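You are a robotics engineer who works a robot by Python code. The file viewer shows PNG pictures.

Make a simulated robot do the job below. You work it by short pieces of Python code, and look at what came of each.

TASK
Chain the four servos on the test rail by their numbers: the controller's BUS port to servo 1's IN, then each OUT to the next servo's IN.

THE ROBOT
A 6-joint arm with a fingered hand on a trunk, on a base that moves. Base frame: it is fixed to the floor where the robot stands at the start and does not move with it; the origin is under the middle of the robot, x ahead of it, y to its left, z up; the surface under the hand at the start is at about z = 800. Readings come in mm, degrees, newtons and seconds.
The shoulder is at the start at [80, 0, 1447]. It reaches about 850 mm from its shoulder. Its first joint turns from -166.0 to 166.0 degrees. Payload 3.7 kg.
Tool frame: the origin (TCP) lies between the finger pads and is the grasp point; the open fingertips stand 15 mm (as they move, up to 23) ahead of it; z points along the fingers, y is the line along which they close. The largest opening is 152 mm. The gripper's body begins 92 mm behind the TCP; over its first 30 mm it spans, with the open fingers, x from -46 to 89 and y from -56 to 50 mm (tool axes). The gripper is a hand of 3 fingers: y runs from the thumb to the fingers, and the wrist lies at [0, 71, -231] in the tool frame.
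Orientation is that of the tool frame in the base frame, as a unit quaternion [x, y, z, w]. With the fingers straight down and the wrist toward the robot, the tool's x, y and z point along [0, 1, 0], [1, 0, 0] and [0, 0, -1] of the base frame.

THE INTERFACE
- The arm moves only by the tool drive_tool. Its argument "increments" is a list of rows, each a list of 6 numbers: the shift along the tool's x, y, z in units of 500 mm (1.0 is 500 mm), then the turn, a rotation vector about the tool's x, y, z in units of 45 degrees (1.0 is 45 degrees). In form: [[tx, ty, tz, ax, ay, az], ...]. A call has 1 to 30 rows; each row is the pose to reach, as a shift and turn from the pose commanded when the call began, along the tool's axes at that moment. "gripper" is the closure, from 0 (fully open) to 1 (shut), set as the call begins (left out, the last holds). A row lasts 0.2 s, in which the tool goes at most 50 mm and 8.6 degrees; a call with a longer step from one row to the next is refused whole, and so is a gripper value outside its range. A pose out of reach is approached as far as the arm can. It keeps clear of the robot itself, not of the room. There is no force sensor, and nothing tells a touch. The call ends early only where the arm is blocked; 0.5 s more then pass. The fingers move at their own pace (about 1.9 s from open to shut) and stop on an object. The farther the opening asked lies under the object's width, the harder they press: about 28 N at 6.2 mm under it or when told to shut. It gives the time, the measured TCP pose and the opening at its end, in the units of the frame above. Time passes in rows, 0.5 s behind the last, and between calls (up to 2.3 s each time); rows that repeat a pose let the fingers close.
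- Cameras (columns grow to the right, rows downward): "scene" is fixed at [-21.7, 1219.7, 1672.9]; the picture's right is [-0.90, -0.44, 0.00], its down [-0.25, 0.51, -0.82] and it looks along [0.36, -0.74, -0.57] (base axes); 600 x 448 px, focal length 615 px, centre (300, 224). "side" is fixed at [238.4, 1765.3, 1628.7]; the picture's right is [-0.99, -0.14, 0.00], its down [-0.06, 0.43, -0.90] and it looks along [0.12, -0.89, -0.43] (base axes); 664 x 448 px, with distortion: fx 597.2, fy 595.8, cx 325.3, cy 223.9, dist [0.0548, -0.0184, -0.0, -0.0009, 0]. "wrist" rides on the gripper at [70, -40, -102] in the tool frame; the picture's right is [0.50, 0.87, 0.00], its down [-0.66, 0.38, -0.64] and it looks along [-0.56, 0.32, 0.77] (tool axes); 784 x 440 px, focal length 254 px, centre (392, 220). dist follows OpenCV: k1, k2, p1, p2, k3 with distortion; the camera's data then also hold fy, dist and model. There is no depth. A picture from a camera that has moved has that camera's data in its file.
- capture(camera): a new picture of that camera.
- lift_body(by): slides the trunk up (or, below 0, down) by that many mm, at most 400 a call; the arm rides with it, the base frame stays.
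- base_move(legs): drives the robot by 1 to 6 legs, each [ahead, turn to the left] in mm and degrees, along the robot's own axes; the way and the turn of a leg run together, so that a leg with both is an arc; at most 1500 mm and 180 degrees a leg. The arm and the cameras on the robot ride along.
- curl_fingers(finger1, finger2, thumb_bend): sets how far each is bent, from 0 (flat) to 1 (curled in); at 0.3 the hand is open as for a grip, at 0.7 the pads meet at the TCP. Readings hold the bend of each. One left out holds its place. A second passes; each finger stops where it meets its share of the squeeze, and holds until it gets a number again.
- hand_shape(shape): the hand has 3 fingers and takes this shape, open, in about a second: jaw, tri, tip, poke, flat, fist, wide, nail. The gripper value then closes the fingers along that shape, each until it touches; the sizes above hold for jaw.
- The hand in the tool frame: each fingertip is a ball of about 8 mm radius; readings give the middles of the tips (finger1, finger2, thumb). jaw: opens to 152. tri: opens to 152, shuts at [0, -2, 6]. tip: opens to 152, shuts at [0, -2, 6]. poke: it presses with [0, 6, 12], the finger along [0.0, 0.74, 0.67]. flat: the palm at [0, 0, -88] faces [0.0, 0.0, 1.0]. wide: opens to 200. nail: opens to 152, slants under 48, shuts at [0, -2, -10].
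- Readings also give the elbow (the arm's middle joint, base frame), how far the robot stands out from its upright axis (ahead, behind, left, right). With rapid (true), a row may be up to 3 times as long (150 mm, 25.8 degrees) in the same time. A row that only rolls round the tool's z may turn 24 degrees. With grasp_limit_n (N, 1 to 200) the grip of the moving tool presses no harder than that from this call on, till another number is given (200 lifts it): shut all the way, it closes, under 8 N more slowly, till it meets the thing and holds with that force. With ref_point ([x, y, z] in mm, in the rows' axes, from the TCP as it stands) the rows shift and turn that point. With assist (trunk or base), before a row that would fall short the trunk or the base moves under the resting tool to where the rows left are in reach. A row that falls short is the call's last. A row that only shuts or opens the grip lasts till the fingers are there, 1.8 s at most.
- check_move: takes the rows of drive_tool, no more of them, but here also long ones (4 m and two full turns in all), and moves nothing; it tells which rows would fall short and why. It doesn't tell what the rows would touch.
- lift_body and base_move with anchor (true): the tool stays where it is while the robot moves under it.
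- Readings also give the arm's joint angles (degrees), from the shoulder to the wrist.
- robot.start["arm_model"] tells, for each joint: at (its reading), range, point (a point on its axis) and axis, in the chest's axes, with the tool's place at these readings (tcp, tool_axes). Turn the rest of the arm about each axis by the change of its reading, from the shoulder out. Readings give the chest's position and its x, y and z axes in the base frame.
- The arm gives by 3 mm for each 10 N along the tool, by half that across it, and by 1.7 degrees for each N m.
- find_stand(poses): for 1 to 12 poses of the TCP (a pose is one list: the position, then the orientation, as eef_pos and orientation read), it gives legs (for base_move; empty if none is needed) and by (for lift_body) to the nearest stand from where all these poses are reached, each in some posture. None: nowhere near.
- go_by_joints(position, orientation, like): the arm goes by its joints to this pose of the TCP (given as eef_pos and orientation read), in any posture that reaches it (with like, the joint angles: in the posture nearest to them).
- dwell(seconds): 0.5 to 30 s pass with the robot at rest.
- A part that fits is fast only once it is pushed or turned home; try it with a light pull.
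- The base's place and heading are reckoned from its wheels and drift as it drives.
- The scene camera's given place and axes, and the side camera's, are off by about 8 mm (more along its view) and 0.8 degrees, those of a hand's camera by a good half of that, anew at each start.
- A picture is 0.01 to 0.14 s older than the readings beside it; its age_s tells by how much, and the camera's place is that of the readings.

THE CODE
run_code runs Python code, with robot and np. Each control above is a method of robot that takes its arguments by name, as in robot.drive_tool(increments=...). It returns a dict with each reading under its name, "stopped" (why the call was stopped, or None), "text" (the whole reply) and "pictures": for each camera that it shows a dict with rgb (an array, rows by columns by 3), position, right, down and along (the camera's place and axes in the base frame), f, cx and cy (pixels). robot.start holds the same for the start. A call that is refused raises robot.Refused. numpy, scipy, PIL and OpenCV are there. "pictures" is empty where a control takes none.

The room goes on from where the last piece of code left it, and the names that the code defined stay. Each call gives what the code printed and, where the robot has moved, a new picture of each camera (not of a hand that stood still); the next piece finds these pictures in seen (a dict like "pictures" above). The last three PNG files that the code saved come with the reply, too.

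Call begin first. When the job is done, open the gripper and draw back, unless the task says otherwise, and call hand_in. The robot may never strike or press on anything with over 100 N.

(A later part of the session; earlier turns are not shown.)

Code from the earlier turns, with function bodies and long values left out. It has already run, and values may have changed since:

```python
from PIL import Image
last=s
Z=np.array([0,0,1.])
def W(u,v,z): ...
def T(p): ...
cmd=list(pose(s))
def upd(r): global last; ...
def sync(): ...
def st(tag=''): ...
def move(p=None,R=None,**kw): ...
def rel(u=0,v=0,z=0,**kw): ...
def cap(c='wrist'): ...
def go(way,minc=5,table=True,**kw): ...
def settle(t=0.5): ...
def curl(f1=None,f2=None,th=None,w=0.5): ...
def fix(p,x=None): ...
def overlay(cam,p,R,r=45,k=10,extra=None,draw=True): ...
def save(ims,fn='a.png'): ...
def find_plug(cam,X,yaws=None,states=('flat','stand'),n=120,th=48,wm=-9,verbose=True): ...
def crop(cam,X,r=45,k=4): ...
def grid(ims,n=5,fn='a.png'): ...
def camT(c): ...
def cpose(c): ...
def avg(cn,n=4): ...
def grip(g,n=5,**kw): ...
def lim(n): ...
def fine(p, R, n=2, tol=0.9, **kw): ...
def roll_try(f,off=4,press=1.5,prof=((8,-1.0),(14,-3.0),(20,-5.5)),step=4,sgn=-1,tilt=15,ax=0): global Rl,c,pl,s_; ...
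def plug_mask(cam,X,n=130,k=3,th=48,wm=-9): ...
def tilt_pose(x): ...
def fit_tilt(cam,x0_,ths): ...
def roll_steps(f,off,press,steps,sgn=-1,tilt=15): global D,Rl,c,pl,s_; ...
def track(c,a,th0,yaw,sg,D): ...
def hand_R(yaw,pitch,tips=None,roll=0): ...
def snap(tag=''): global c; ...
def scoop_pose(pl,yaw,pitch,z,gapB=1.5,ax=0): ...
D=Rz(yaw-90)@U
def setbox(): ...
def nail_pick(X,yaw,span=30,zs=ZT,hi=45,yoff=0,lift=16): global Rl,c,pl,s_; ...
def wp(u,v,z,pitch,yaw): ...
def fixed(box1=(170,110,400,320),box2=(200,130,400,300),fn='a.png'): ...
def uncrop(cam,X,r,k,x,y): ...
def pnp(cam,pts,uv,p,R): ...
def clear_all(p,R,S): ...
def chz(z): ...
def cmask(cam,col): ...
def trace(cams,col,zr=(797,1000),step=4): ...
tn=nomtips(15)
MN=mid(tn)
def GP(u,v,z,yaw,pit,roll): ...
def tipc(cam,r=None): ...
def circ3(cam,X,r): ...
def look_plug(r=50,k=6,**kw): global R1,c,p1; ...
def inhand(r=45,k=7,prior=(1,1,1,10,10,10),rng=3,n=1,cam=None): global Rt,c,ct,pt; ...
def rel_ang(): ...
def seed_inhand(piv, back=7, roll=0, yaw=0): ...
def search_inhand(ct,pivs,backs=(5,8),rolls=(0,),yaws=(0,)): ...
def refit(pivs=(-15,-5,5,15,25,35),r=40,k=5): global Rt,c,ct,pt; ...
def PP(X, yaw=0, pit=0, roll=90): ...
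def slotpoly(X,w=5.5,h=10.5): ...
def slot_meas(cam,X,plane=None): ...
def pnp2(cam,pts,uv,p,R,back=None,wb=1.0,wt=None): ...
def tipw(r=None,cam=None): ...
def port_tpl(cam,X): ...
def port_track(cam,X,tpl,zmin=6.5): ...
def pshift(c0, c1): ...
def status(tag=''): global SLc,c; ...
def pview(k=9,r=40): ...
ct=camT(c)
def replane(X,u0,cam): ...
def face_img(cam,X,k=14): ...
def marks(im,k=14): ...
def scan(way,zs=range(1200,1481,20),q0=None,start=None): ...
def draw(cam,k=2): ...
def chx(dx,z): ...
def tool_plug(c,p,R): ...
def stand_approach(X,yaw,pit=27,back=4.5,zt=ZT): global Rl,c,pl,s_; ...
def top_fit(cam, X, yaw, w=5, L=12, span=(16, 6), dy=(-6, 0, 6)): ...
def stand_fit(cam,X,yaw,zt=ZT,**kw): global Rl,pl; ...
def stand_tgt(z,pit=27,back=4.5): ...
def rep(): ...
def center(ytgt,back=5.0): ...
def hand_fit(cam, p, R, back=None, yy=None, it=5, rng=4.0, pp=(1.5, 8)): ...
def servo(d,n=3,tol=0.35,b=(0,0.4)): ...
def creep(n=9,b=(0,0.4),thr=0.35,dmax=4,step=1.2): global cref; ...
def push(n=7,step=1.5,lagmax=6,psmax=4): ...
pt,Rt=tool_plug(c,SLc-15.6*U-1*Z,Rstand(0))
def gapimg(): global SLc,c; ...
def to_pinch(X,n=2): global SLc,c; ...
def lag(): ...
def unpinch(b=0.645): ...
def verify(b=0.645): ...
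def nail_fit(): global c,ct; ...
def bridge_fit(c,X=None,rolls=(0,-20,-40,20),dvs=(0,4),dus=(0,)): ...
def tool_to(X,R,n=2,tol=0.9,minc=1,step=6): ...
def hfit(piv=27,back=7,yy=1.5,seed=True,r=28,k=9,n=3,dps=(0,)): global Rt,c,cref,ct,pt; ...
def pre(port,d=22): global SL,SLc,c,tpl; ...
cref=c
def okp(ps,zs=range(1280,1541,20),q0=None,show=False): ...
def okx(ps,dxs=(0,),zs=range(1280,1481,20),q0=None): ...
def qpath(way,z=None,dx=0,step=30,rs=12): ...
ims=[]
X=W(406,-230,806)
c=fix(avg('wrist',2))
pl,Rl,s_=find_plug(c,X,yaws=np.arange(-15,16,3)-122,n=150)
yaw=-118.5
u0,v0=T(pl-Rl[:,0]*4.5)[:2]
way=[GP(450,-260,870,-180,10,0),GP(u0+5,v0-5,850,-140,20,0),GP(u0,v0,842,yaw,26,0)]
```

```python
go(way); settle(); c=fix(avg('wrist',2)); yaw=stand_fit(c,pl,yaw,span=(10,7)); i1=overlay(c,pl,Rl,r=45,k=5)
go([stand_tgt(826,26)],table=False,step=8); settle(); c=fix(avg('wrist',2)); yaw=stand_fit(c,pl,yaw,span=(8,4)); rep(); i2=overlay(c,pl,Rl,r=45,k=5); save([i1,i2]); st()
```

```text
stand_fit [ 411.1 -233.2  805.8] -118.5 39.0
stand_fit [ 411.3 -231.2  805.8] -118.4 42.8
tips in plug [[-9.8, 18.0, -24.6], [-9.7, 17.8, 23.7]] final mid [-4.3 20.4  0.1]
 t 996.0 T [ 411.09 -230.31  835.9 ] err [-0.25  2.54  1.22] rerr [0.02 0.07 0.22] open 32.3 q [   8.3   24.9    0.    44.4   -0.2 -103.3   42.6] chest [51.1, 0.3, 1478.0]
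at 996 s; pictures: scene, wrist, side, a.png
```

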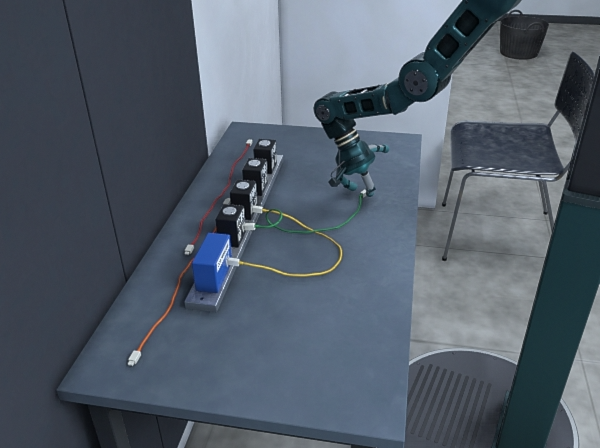

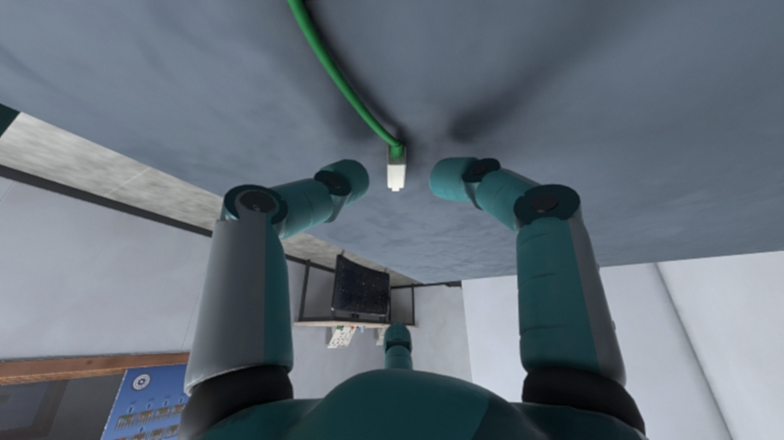

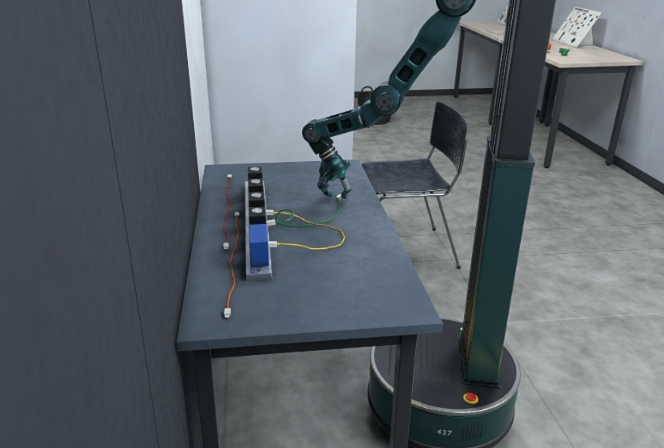

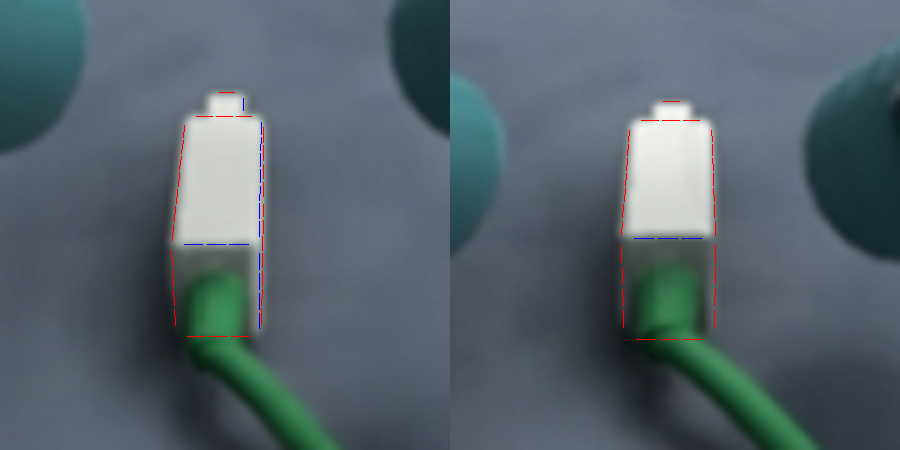

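```python
rel(z=-11,step=5,hold=2); c=fix(avg('wrist',2)); yaw=stand_fit(c,pl,yaw,span=(8,4)); m=rep(); i1=overlay(c,pl,Rl,r=45,k=5)
d=Rl[:,0]*(-5-m[0])*0.7+Rl[:,2]*(-m[2]); move(cmd[0]+d,hold=2)
curl(0.655,None,0.655,w=0); c=fix(avg('wrist',2)); yaw=stand_fit(c,pl,yaw,span=(5,3)); m=rep(); i2=overlay(c,pl,Rl,r=45,k=5); save([i1,i2]); print(lag(),T(cmd[0]+cmd[1]@MN))
```

```text
stand_fit [ 410.5 -232.4  805.8] -118.8 44.9
tips in plug [[-10.8, 7.5, -23.6], [-10.3, 7.4, 24.7]] final mid [-5.1 10.   1. ]
bend [0.65, 0.05, 0.65] tips [[15.5, 9.2, 6.6], [-98.5, 56.3, -11.3], [0.2, -17.9, 6.3]]
stand_fit [ 409.9 -232.5  805.8] -118.1 40.1
tips in plug [[-7.2, 9.4, -16.1], [-7.8, 9.7, 15.0]] final mid [-6.4 10.6 -0.4]
[-0.   2.1  0.6] [ 414.15 -229.78  815.  ]
at 999 s; pictures: scene, wrist, side, a.png
```

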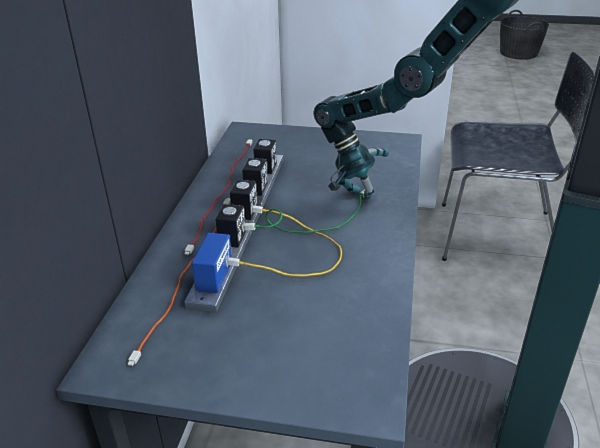

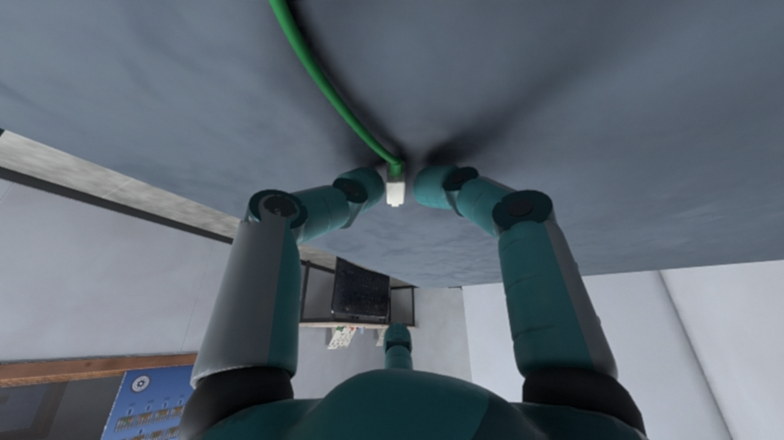

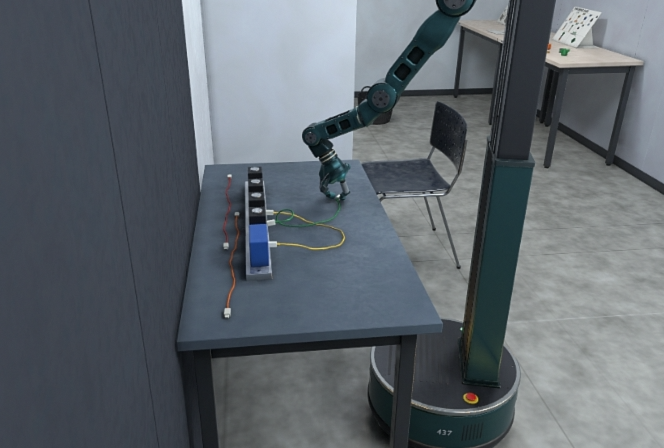

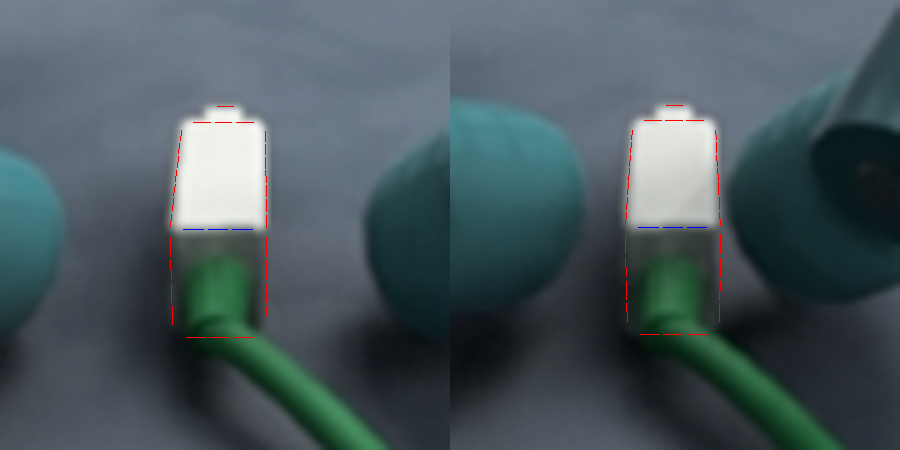

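```python
move(cmd[0]+Rl[:,2]*1.8+Rl[:,0]*1.2-2*Z,hold=2); curl(0.666,None,0.662,w=0); ims=[]
for i in range(2):
    c=fix(avg('wrist',2)); yaw=stand_fit(c,pl,yaw,span=(4,3)); m=rep(); ims.append(overlay(c,pl,Rl,r=45,k=5)); print(lag(),T(cmd[0]+cmd[1]@MN))
    rel(z=-2.2,hold=2)
c=fix(avg('wrist',2)); yaw=stand_fit(c,pl,yaw,span=(4,3)); m=rep(); ims.append(overlay(c,pl,Rl,r=45,k=5)); print(lag(),T(cmd[0]+cmd[1]@MN)); save(ims)
```

```text
bend [0.66, 0.05, 0.66] tips [[13.7, 8.0, 6.2], [-98.5, 56.3, -11.3], [0.5, -16.3, 5.6]]
stand_fit [ 411.4 -230.6  805.8] -118.0 42.2
tips in plug [[-2.6, 6.5, -12.6], [-3.7, 6.9, 15.0]] final mid [-2.4  6.9  1.1]
[-0.1  2.3  1.6] [ 412.   -229.99  813.  ]
stand_fit [ 409.  -232.4  805.8] -116.7 41.7
tips in plug [[-4.0, 5.2, -12.3], [-5.8, 5.6, 15.3]] final mid [-4.2  5.6  1.4]
[-0.7  2.5  1. ] [ 412.   -229.99  810.8 ]
stand_fit [ 410.1 -229.5  805.8] -115.3 43.9
tips in plug [[-1.9, 2.9, -12.3], [-3.2, 3.4, 14.4]] final mid [-2.4  3.4  1.4]
[-1.2  1.9  1.4] [ 412.   -229.99  808.6 ]
at 1002 s; pictures: scene, wrist, side, a.png
```

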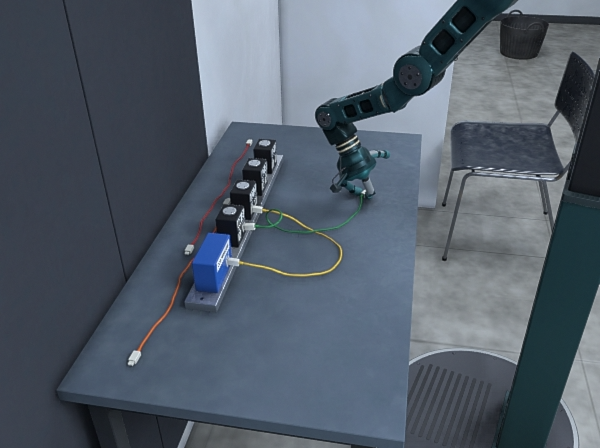

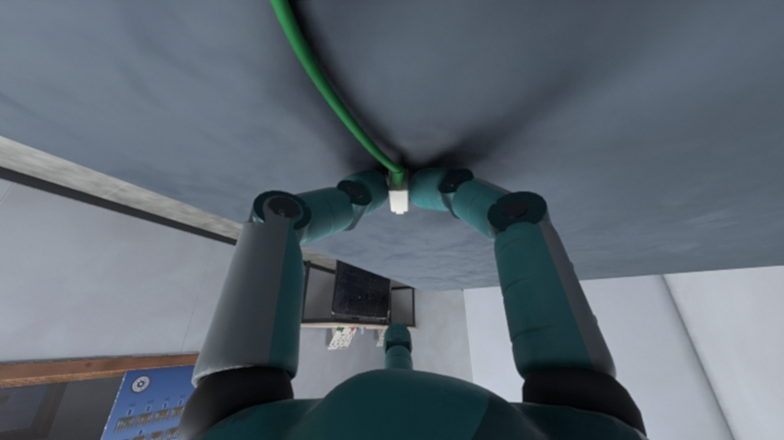

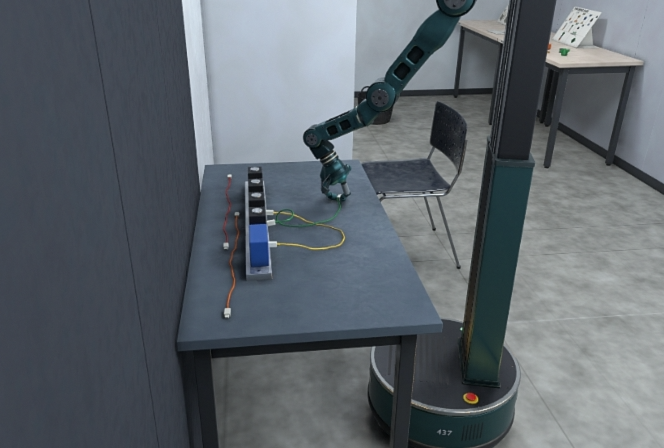

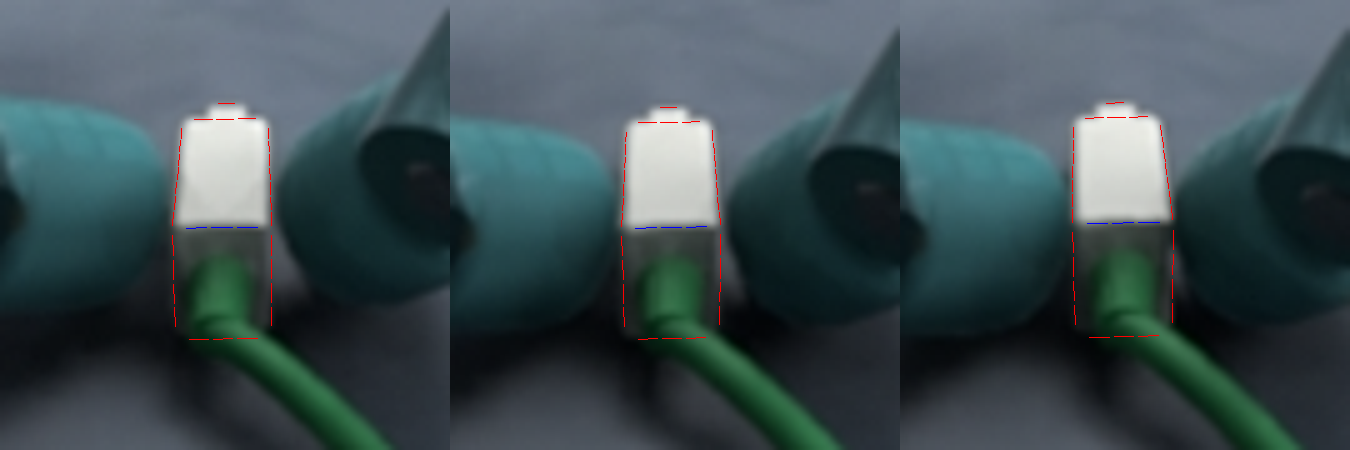

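```python
lim(8); curl(0.69,None,0.683); c=fix(cap()); i1=crop(c,pl,r=45,k=5); print(last['opening'])
rel(z=14,step=5,hold=1); curl(0.76,None,None,w=0); lim(15); curl(0.76,None,0.684); print(last['opening'])
rel(z=12,step=6,hold=2); im=hfit(piv=26,back=4,yy=3,dps=(-8,0,8)); save([im]); Image.fromarray(i1).save('b.png')
```

```text
bend [0.67, 0.05, 0.69] tips [[11.2, 6.0, 6.3], [-98.5, 56.3, -11.3], [-0.6, -12.8, 6.4]]
7.6
bend [0.69, 0.05, 0.69] tips [[8.8, 5.0, 5.7], [-98.5, 56.3, -11.3], [-0.2, -16.4, 8.4]]
bend [0.73, 0.05, 0.67] tips [[1.4, 0.9, 2.0], [-98.5, 56.3, -11.3], [0.4, -20.9, 10.3]]
8.6
   6.7 [ 2.1 -7.1 13.2] [-22.7 -23.2 121.3] {'n': {'s': 4, 'f': 1, 'n': 3, 'r': 1}, 'rms': 0.21}
   8.5 [  1.4 -11.3  13.1] [  0.  -21.5  90.7] {'n': {'s': 7, 'f': 4, 'n': 0, 'r': 2}, 'rms': 0.26}
   nan [  77.8 2165.8 -883.5] [-19.9   3.9 119.5] {'n': {'s': 0, 'f': 0, 'n': 0, 'r': 0}, 'rms': nan}
   3.1 [ -3.5 -10.7   4.8] [-25.1   7.7 121. ] {'n': {'s': 1, 'f': 1, 'n': 0, 'r': 1}, 'rms': 0.01}
hfit [ -3.5 -10.7   4.8] [-25.1   7.7 121. ] {'n': {'s': 1, 'f': 1, 'n': 0, 'r': 1}, 'rms': 0.01} tips [[-4.5, -2.6, -11.8], [-3.5, -2.3, 11.5]]
at 1010 s; pictures: scene, wrist, side, a.png, b.png
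```

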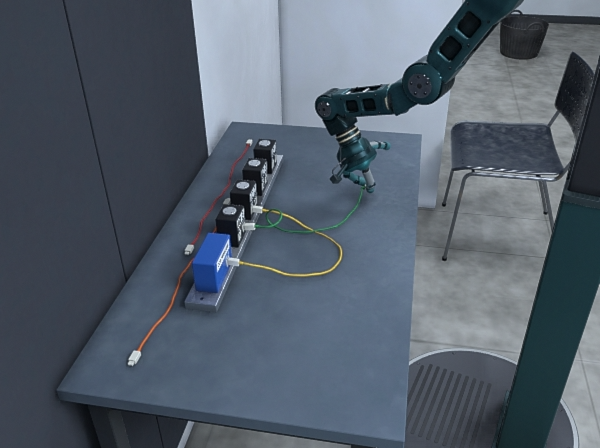

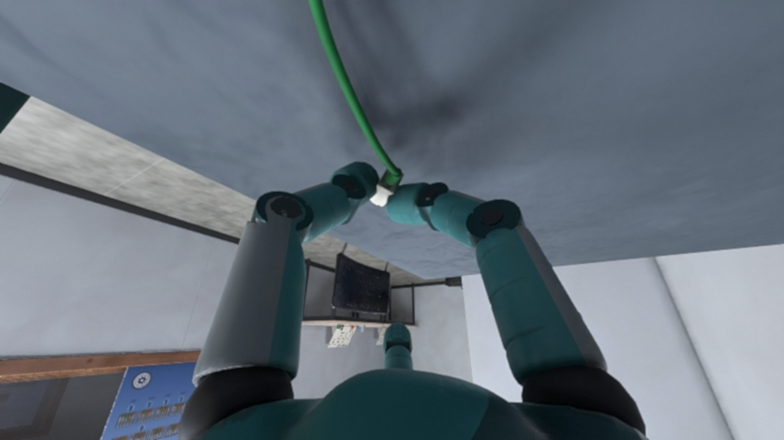

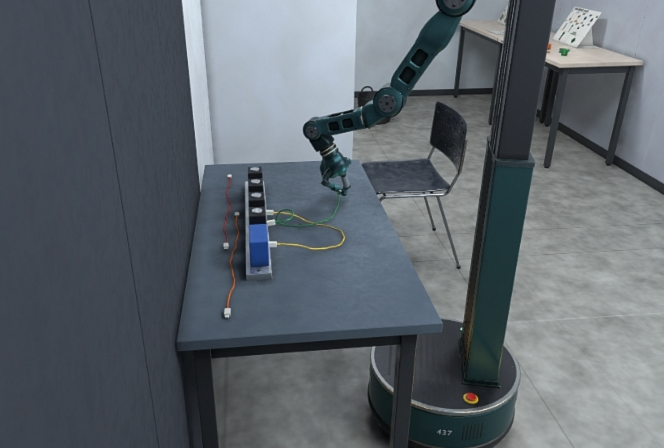

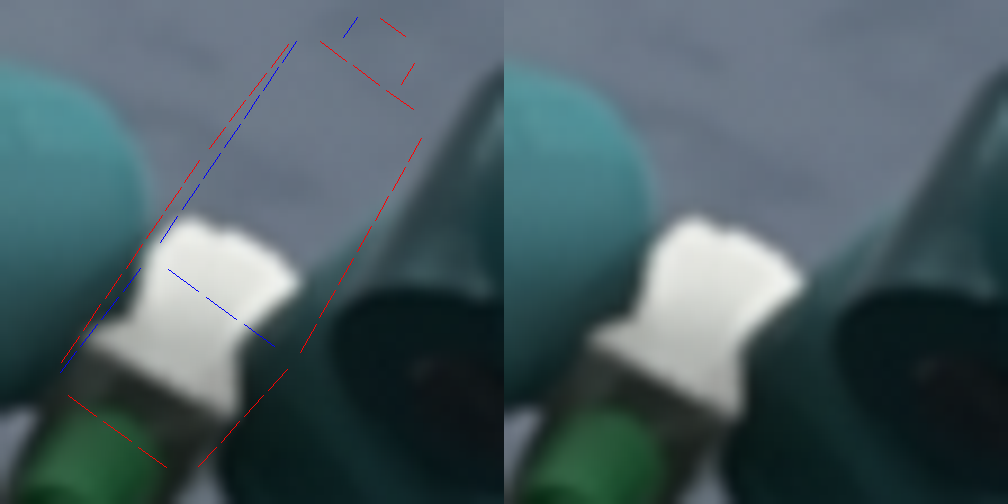

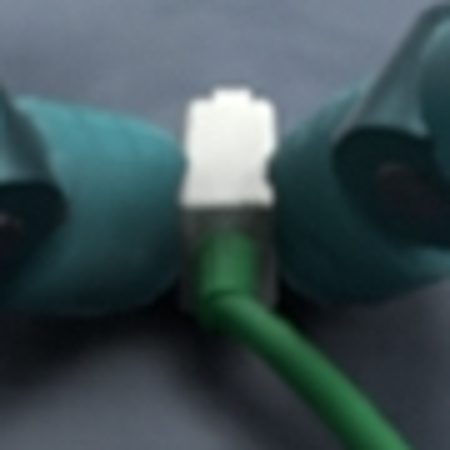

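```python
rel(z=-16,step=6,hold=2); ims=[crop(camT(cap()),MN,r=45,k=5)]
curl(0.70,None,0.70); ims.append(crop(camT(cap()),MN,r=45,k=5))
curl(0.685,None,0.70); ims.append(crop(camT(cap()),MN,r=45,k=5)); save(ims); print(T(cmd[0]+cmd[1]@MN),lag())
```

```text
bend [0.7, 0.05, 0.7] tips [[7.3, 3.8, 5.6], [-98.5, 56.3, -11.3], [-0.6, -9.2, 6.3]]
bend [0.68, 0.05, 0.71] tips [[12.0, 6.6, 5.3], [-98.5, 56.3, -11.3], [0.1, -5.7, 4.8]]
[ 412.   -229.99  818.6 ] [-0.2  0.9  3.9]
at 1016 s; pictures: scene, wrist, side, a.png
```

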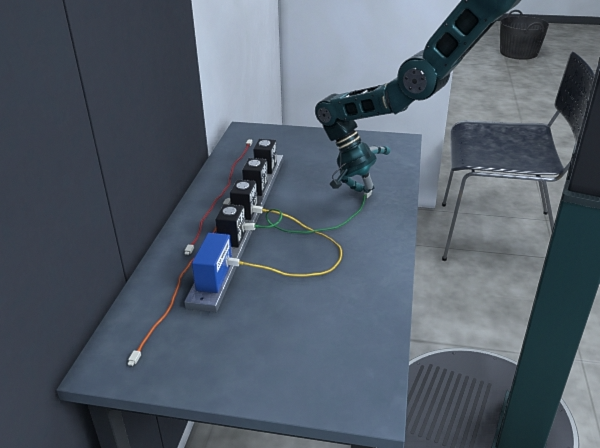

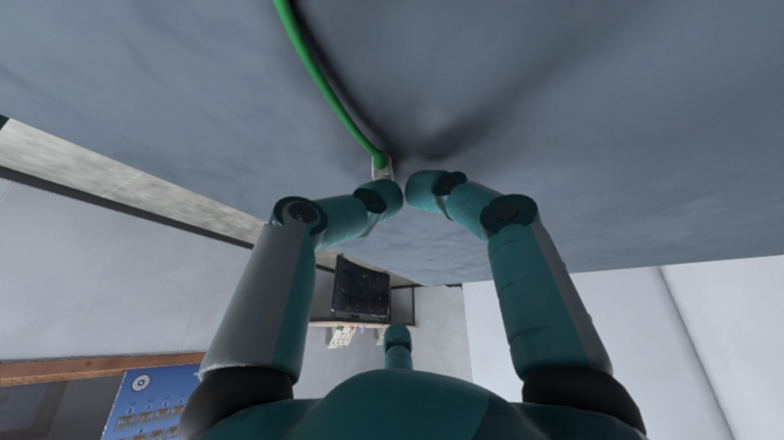

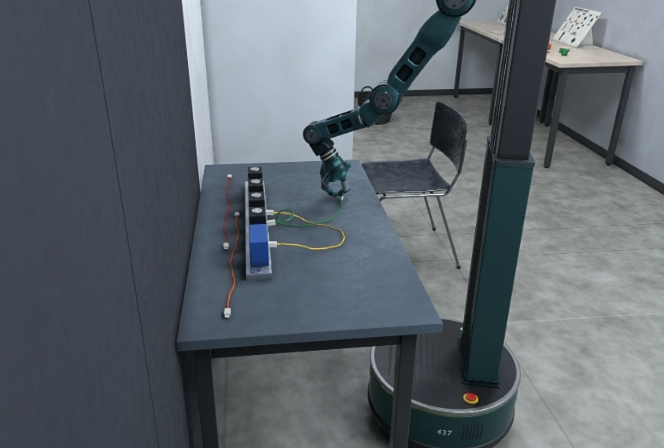

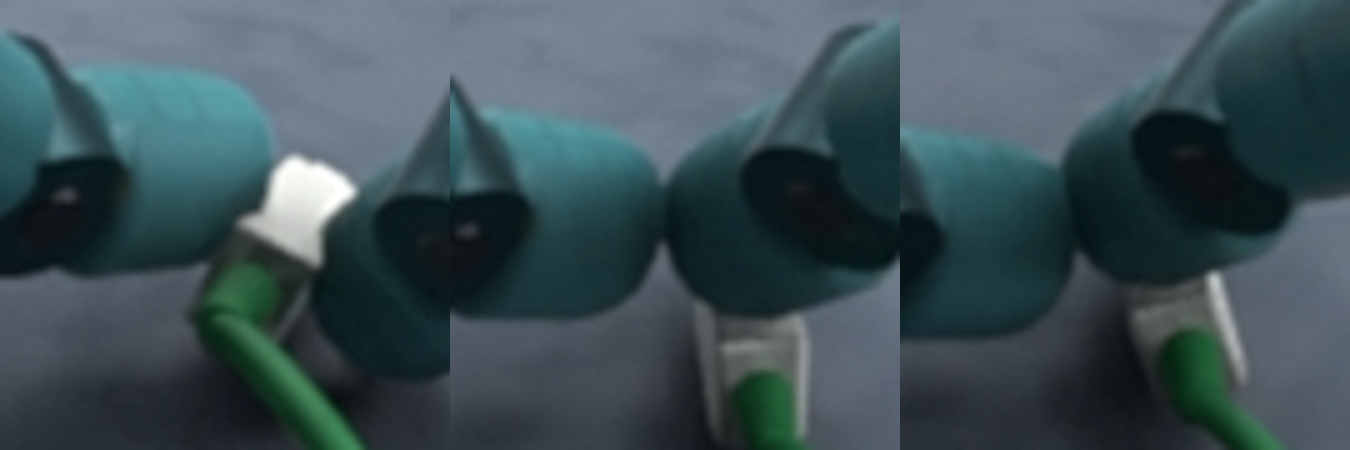

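```python
rel(z=14,step=4,hold=1); lim(200); curl(0.6,None,0.6); c=fix(avg('wrist',2)); i0=crop(c,pl,r=50,k=5)
yaw=stand_fit(c,pl,-118,span=(14,14),dy=(-15,-8,0,8,15)); rep(); save([i0,overlay(c,pl,Rl,r=50,k=5)])
```

```text
bend [0.6, 0.05, 0.6] tips [[23.7, 14.0, 7.2], [-98.5, 56.3, -11.3], [0.0, -26.7, 5.5]]
stand_fit [ 400.1 -231.   805.8] -111.3 41.1
tips in plug [[-8.5, 22.4, -32.8], [-14.9, 24.3, 13.8]] final mid [-6.6 26.3 -8.4]
at 1020 s; pictures: scene, wrist, side, a.png
```

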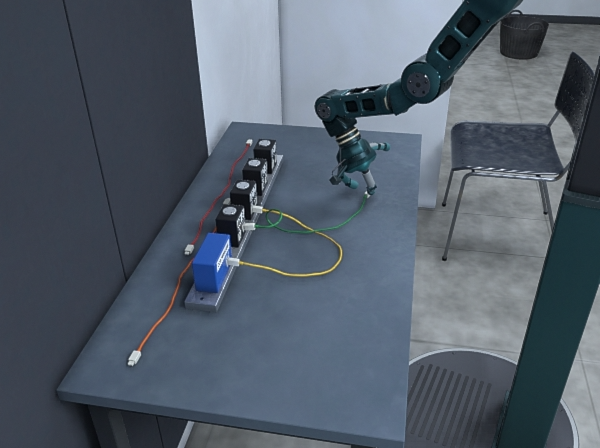

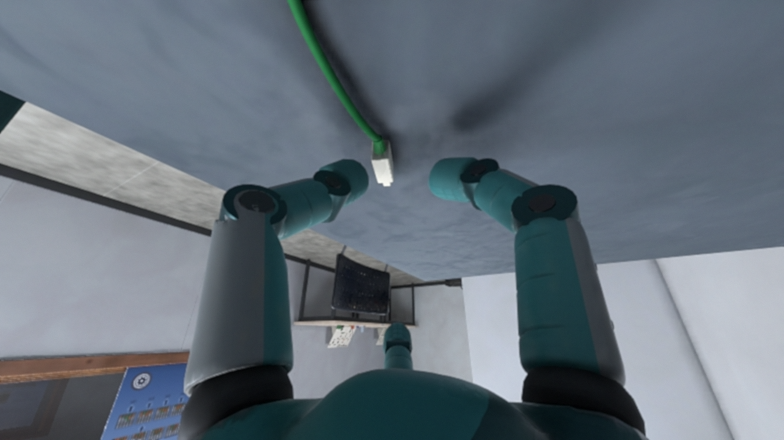

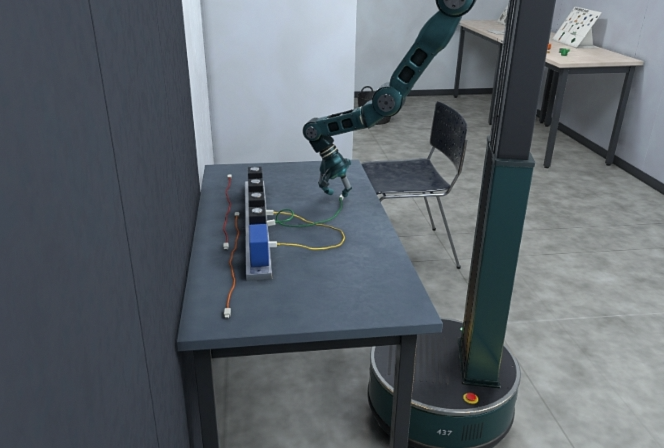

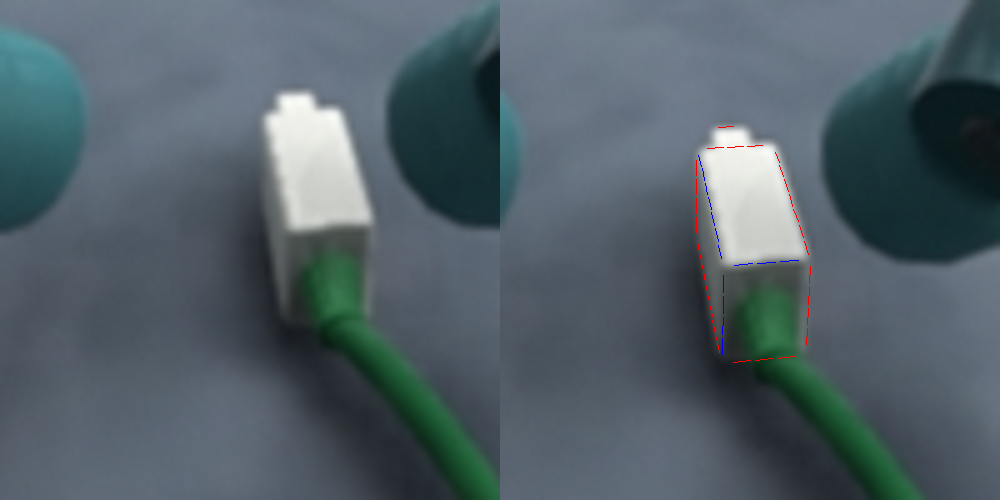

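```python
def center(back=5,zb=1.8,n=1,span=(5,4)):
    global c,yaw
    c=fix(avg('wrist',2)); yaw=stand_fit(c,pl,yaw,span=span); m=rep()
    move(cmd[0]+Rl[:,0]*(-back-m[0])*0.7+Rl[:,2]*(zb-m[2])*0.9,hold=2); return overlay(c,pl,Rl,r=45,k=5)
go([stand_tgt(826,26)],table=False,step=8); settle(); ims=[center(span=(8,4))]
rel(z=-10,step=5,hold=2); curl(0.655,None,0.655,w=0); ims.append(center()); print(lag(),T(cmd[0]+cmd[1]@MN))
rel(z=-3,hold=1); curl(0.664,None,0.661,w=0)
for i in range(5):
    c=fix(avg('wrist',2)); yaw=stand_fit(c,pl,yaw,span=(4,3)); m=rep(); ims.append(overlay(c,pl,Rl,r=45,k=5)); L=T(cpose(c)[0]-cmd[0]); print('lag',L.round(1),lag(),T(cmd[0]+cmd[1]@MN))
    if (L[2]+lag()[2])/2>3.3 or i==4: break
    rel(z=-2,hold=2)
grid(ims,4)
```

```text
stand_fit [ 401.  -231.6  805.8] -111.9 42.5
tips in plug [[-11.0, 16.6, -21.3], [-11.2, 18.5, 25.8]] final mid [-5.9 20.5  2.6]
bend [0.65, 0.05, 0.65] tips [[15.8, 8.7, 5.7], [-98.5, 56.3, -11.3], [0.7, -18.4, 6.1]]
stand_fit [ 400.9 -230.7  805.8] -111.9 37.9
tips in plug [[-5.5, 10.6, -14.4], [-5.6, 10.2, 16.6]] final mid [-3.7 11.2  1. ]
[-0.8 -0.   1.8] [ 401.93 -226.6   816.  ]
bend [0.66, 0.05, 0.66] tips [[13.4, 7.8, 5.9], [-98.5, 56.3, -11.3], [-0.2, -16.1, 6.1]]
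stand_fit [ 398.9 -231.7  805.8] -110.6 40.4
tips in plug [[-6.5, 8.0, -11.7], [-7.0, 7.8, 15.8]] final mid [-6.5  8.   1.7]
lag [-2.4  1.6  0.8] [-1.9  1.  -0.7] [ 401.93 -226.6   813.  ]
stand_fit [ 399.9 -231.1  805.8] -109.6 43.0
tips in plug [[-4.7, 4.9, -12.0], [-5.6, 4.8, 15.5]] final mid [-4.9  4.9  1.5]
lag [-1.7  0.6 -0.3] [-1.6 -0.3  0.2] [ 401.93 -226.6   811.  ]
stand_fit [ 398.6 -230.4  805.8] -108.2 44.1
tips in plug [[-5.8, 5.5, -12.8], [-6.5, 4.4, 15.0]] final mid [-5.4  4.5  1. ]
lag [-2.5  1.6  1.3] [-1.6  1.1  1.4] [ 401.93 -226.6   809.  ]
stand_fit [ 397.8 -233.4  805.8] -108.0 42.2
tips in plug [[-6.1, 4.9, -13.0], [-9.4, 5.4, 14.9]] final mid [-6.7  4.9 -0.3]
lag [-1.8 -0.5  3.8] [-0.4  0.1  3. ] [ 401.93 -226.6   807.  ]
at 1029 s; pictures: scene, wrist, side, a.png
```

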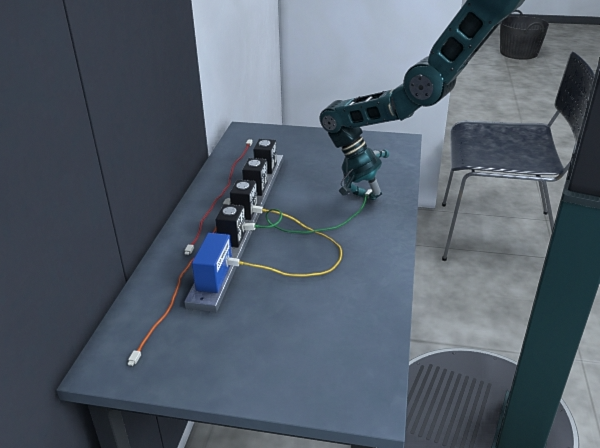

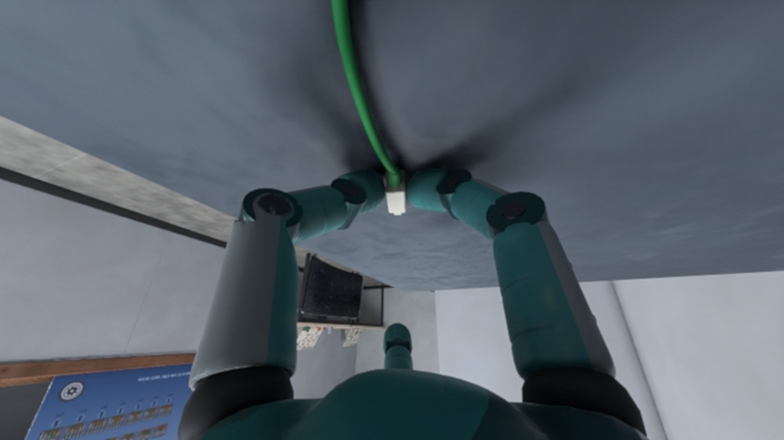

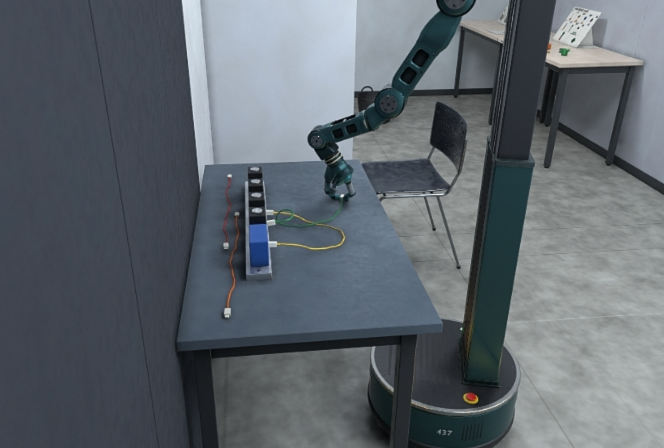

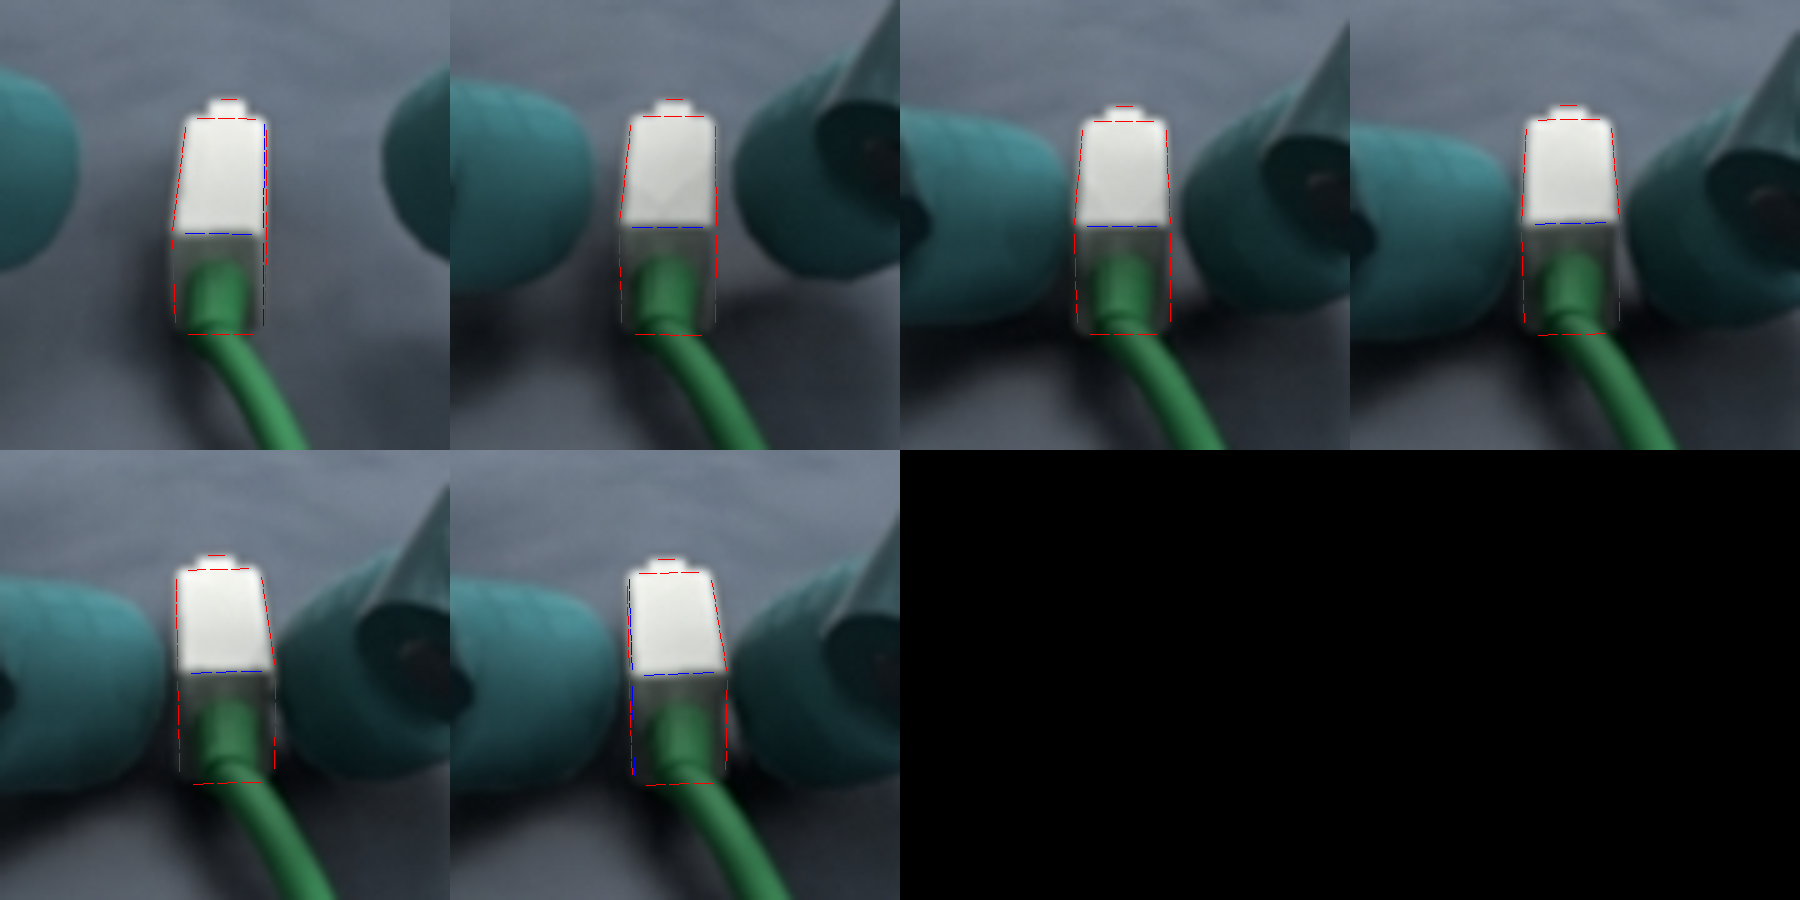

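```python
rel(z=2,hold=1); lim(8); curl(0.69,None,0.684); c=fix(cap()); ims=[crop(camT(c),MN,r=45,k=5)]; print(last['opening'])
rel(z=7,step=4,hold=2); ims.append(crop(camT(cap()),MN,r=45,k=5)); print(last['fingertips'],last['bend'],last['opening'])
rel(z=5,step=4,hold=2); ims.append(crop(camT(cap()),MN,r=45,k=5)); print(last['fingertips'],last['bend'],last['opening']); save(ims)
```

```text
bend [0.68, 0.05, 0.66] tips [[10.6, 5.7, 7.2], [-98.5, 56.3, -11.3], [0.3, -15.0, 6.3]]
8.8
[[8.8, 5.3, 7.2], [-98.5, 56.3, -11.3], [-0.5, -17.4, 6.6]] [0.69, 0.05, 0.67] 8.4
[[8.8, 5.3, 7.2], [-98.5, 56.3, -11.3], [-0.4, -16.5, 6.6]] [0.69, 0.05, 0.67] 8.5
at 1036 s; pictures: scene, wrist, side, a.png
```

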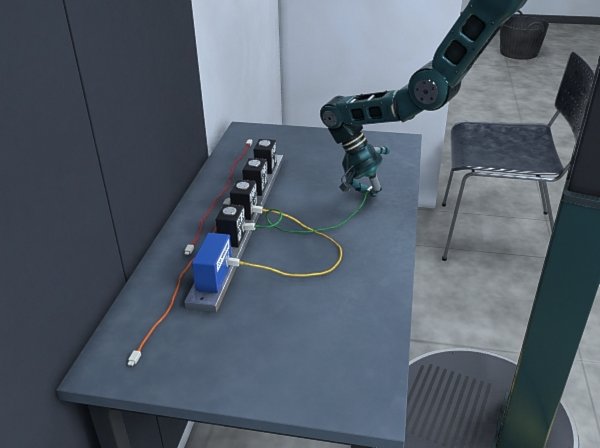

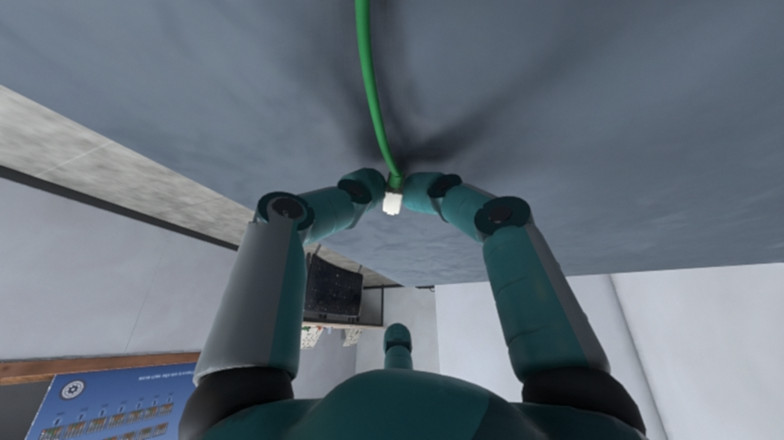

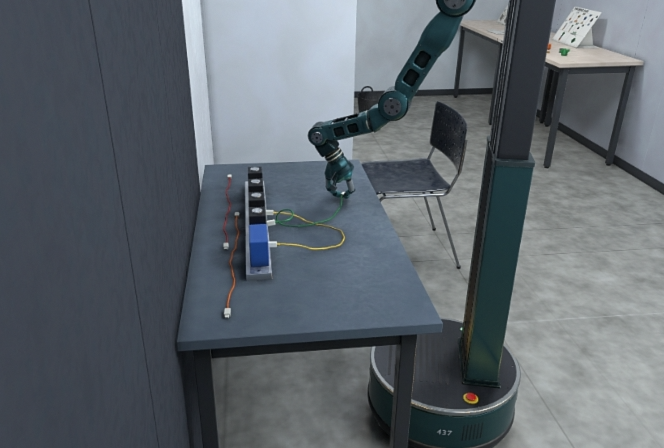

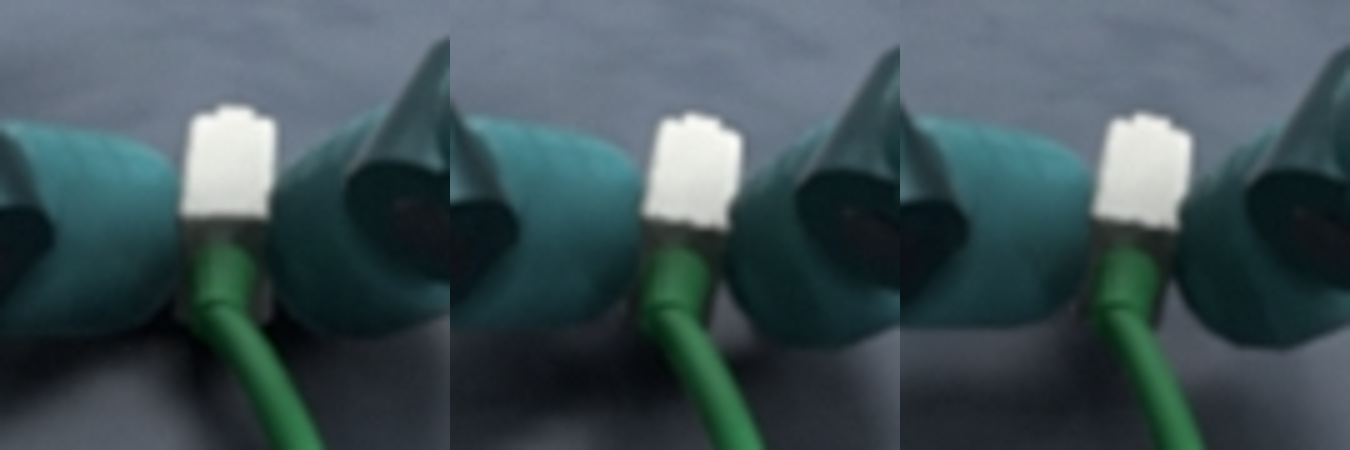

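```python
rel(z=-4,step=4,hold=1); curl(None,None,0.684); ims=[crop(camT(cap()),MN,r=45,k=5)]; print(last['opening'])
rel(z=8,step=4,hold=2); ims.append(crop(camT(cap()),MN,r=45,k=5)); print(last['fingertips'],last['bend'],last['opening']); save(ims)
```

```text
bend [0.66, 0.05, 0.68] tips [[11.6, 7.4, 7.6], [-98.5, 56.3, -11.3], [0.3, -11.3, 6.1]]
7.4
[[11.6, 7.4, 7.6], [-98.5, 56.3, -11.3], [0.3, -11.3, 6.1]] [0.66, 0.05, 0.68] 7.4
at 1039 s; pictures: scene, wrist, side, a.png
```

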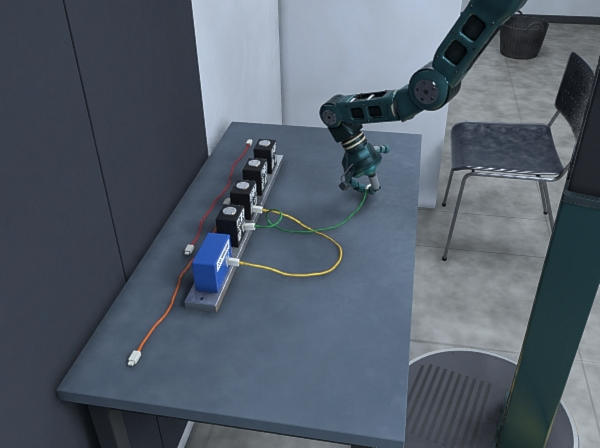

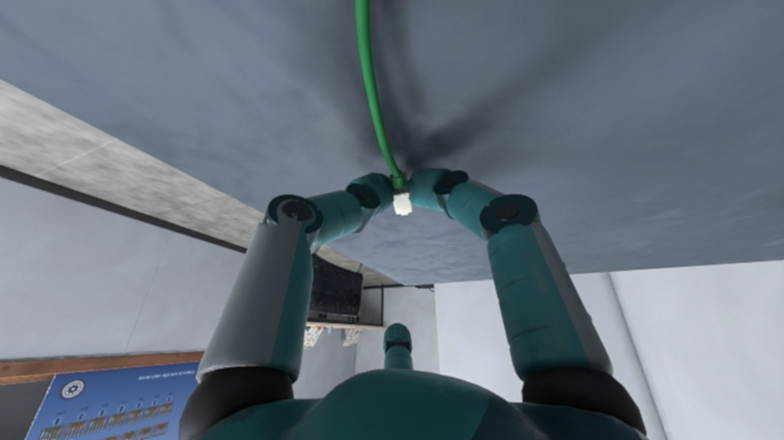

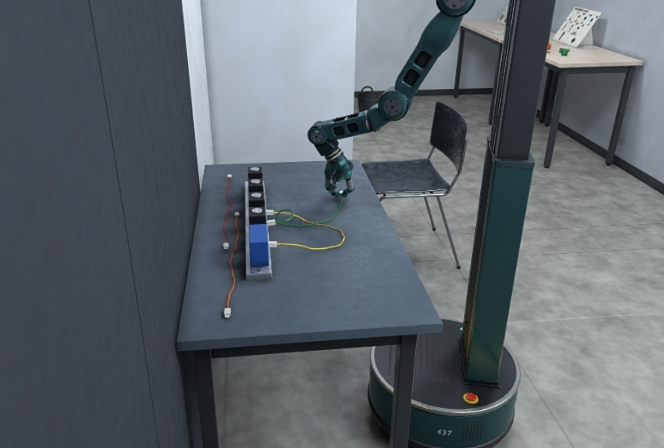

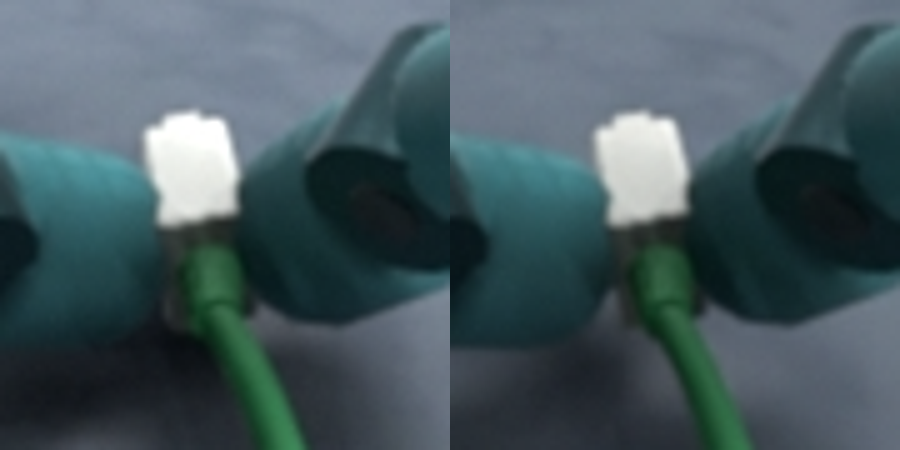

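```python
way=[GP(415,-240,832,-95,26,0),GP(460,-245,835,-60,26,0),GP(510,-215,835,-25,26,0),GP(550,-168,835,0,26,0)]
scan(way,range(1420,1481,10))
scan([GP(655,-168,845,0,26,0)],range(1380,1481,20),start=way[-1],q0=[-10,20,0,70,-30,-100,-50])
```

```text
[(1420, 22), (1430, 14), (1440, 6), (1450, 'ok1'), (1460, 'ok3'), (1470, 'ok6'), (1480, 'ok9')]
[(1380, 'ok26'), (1400, 'ok29'), (1420, 'ok27'), (1440, 'ok18'), (1460, 'ok1'), (1480, 11)]
at 1039 s; pictures: none, as the robot has not moved
```

```python
ims=[]
for w in way:
    go([w],step=12,rstep=4); ims.append(crop(camT(cap()),MN,r=45,k=4))
settle(); keep=list(cmd); upd(robot.lift_body(by=-60,anchor=True)); settle(); sync(); go([tuple(keep)],step=8); settle(); st()
ims.append(crop(camT(cap()),MN,r=45,k=4)); save(ims,'b.png')
def hfit(piv=27,back=7,yy=1.5,seed=True,r=28,k=9,n=3,dps=(0,),rolls=(0,)):
    global pt,Rt,c,ct,cref
    c=fix(avg('wrist',n)); ct=camT(c); res=[]
    seeds=[(pt,Rt)] if not seed else []
    for dp in dps:
     for ro in rolls:
      for dy in ((-2.5,0,2.5) if seed else ()):
        for dz in (-2.2,0,2.2):
          p,R=seed_inhand(piv+dp,back,ro); seeds.append((p-R[:,1]*(yy+dy)+R[:,2]*dz,R))
    for p,R in seeds:
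        a,B,inf=hand_fit(c,p,R,back); s_=sum(min(v,5) for v in inf['n'].values())+0.2*inf['n']['s']-15*inf['rms']
        if np.isfinite(s_): res.append((s_,a,B,inf))
    res.sort(key=lambda x:-x[0])
    for s_,pt,Rt,inf in res[:4][::-1]: print('  ',round(s_,1),pt.round(1),rel_ang(),inf)
    _,pt,Rt,inf=res[0]; cref=c
    print('hfit',pt.round(1),rel_ang(),inf,'tips',((np.array(last['fingertips'])[[0,2]]-pt)@Rt).round(1).tolist())
    return np.hstack([overlay(ct,pt,Rt,r=r,k=k),overlay(ct,pt,Rt,r=r,k=k,draw=False)])
save([hfit(piv=28,back=6,yy=4,dps=(-4,4),rolls=(-5,3))])
```

```text
t 1051.1 T [ 554.21 -170.    844.7 ] err [ 0.1  -2.    1.02] rerr [-0.11  0.1   0.03] open 7.2 q [ -4.   11.7   0.   80.7 -32.9 -83.  -62.2] chest [50.7, -0.3, 1417.2]
   15.2 [ 4.1  1.2 13.4] [ 7.1 -4.6 83.8] {'n': {'s': 10, 'f': 4, 'n': 3, 'r': 5}, 'rms': 0.25}
   15.2 [ 4.1  1.2 13.4] [ 7.2 -4.6 84.1] {'n': {'s': 10, 'f': 4, 'n': 3, 'r': 5}, 'rms': 0.25}
   15.2 [ 4.1  1.2 13.4] [ 7.1 -4.6 83.7] {'n': {'s': 10, 'f': 4, 'n': 3, 'r': 5}, 'rms': 0.25}
   15.2 [ 4.   1.2 13.4] [ 7.2 -4.6 83.8] {'n': {'s': 10, 'f': 4, 'n': 3, 'r': 5}, 'rms': 0.25}
hfit [ 4.   1.2 13.4] [ 7.2 -4.6 83.8] {'n': {'s': 10, 'f': 4, 'n': 3, 'r': 5}, 'rms': 0.25} tips [[-4.5, 4.8, -9.3], [-7.5, 3.8, 12.4]]
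at 1051 s; pictures: scene, wrist, side, b.png, a.png
```

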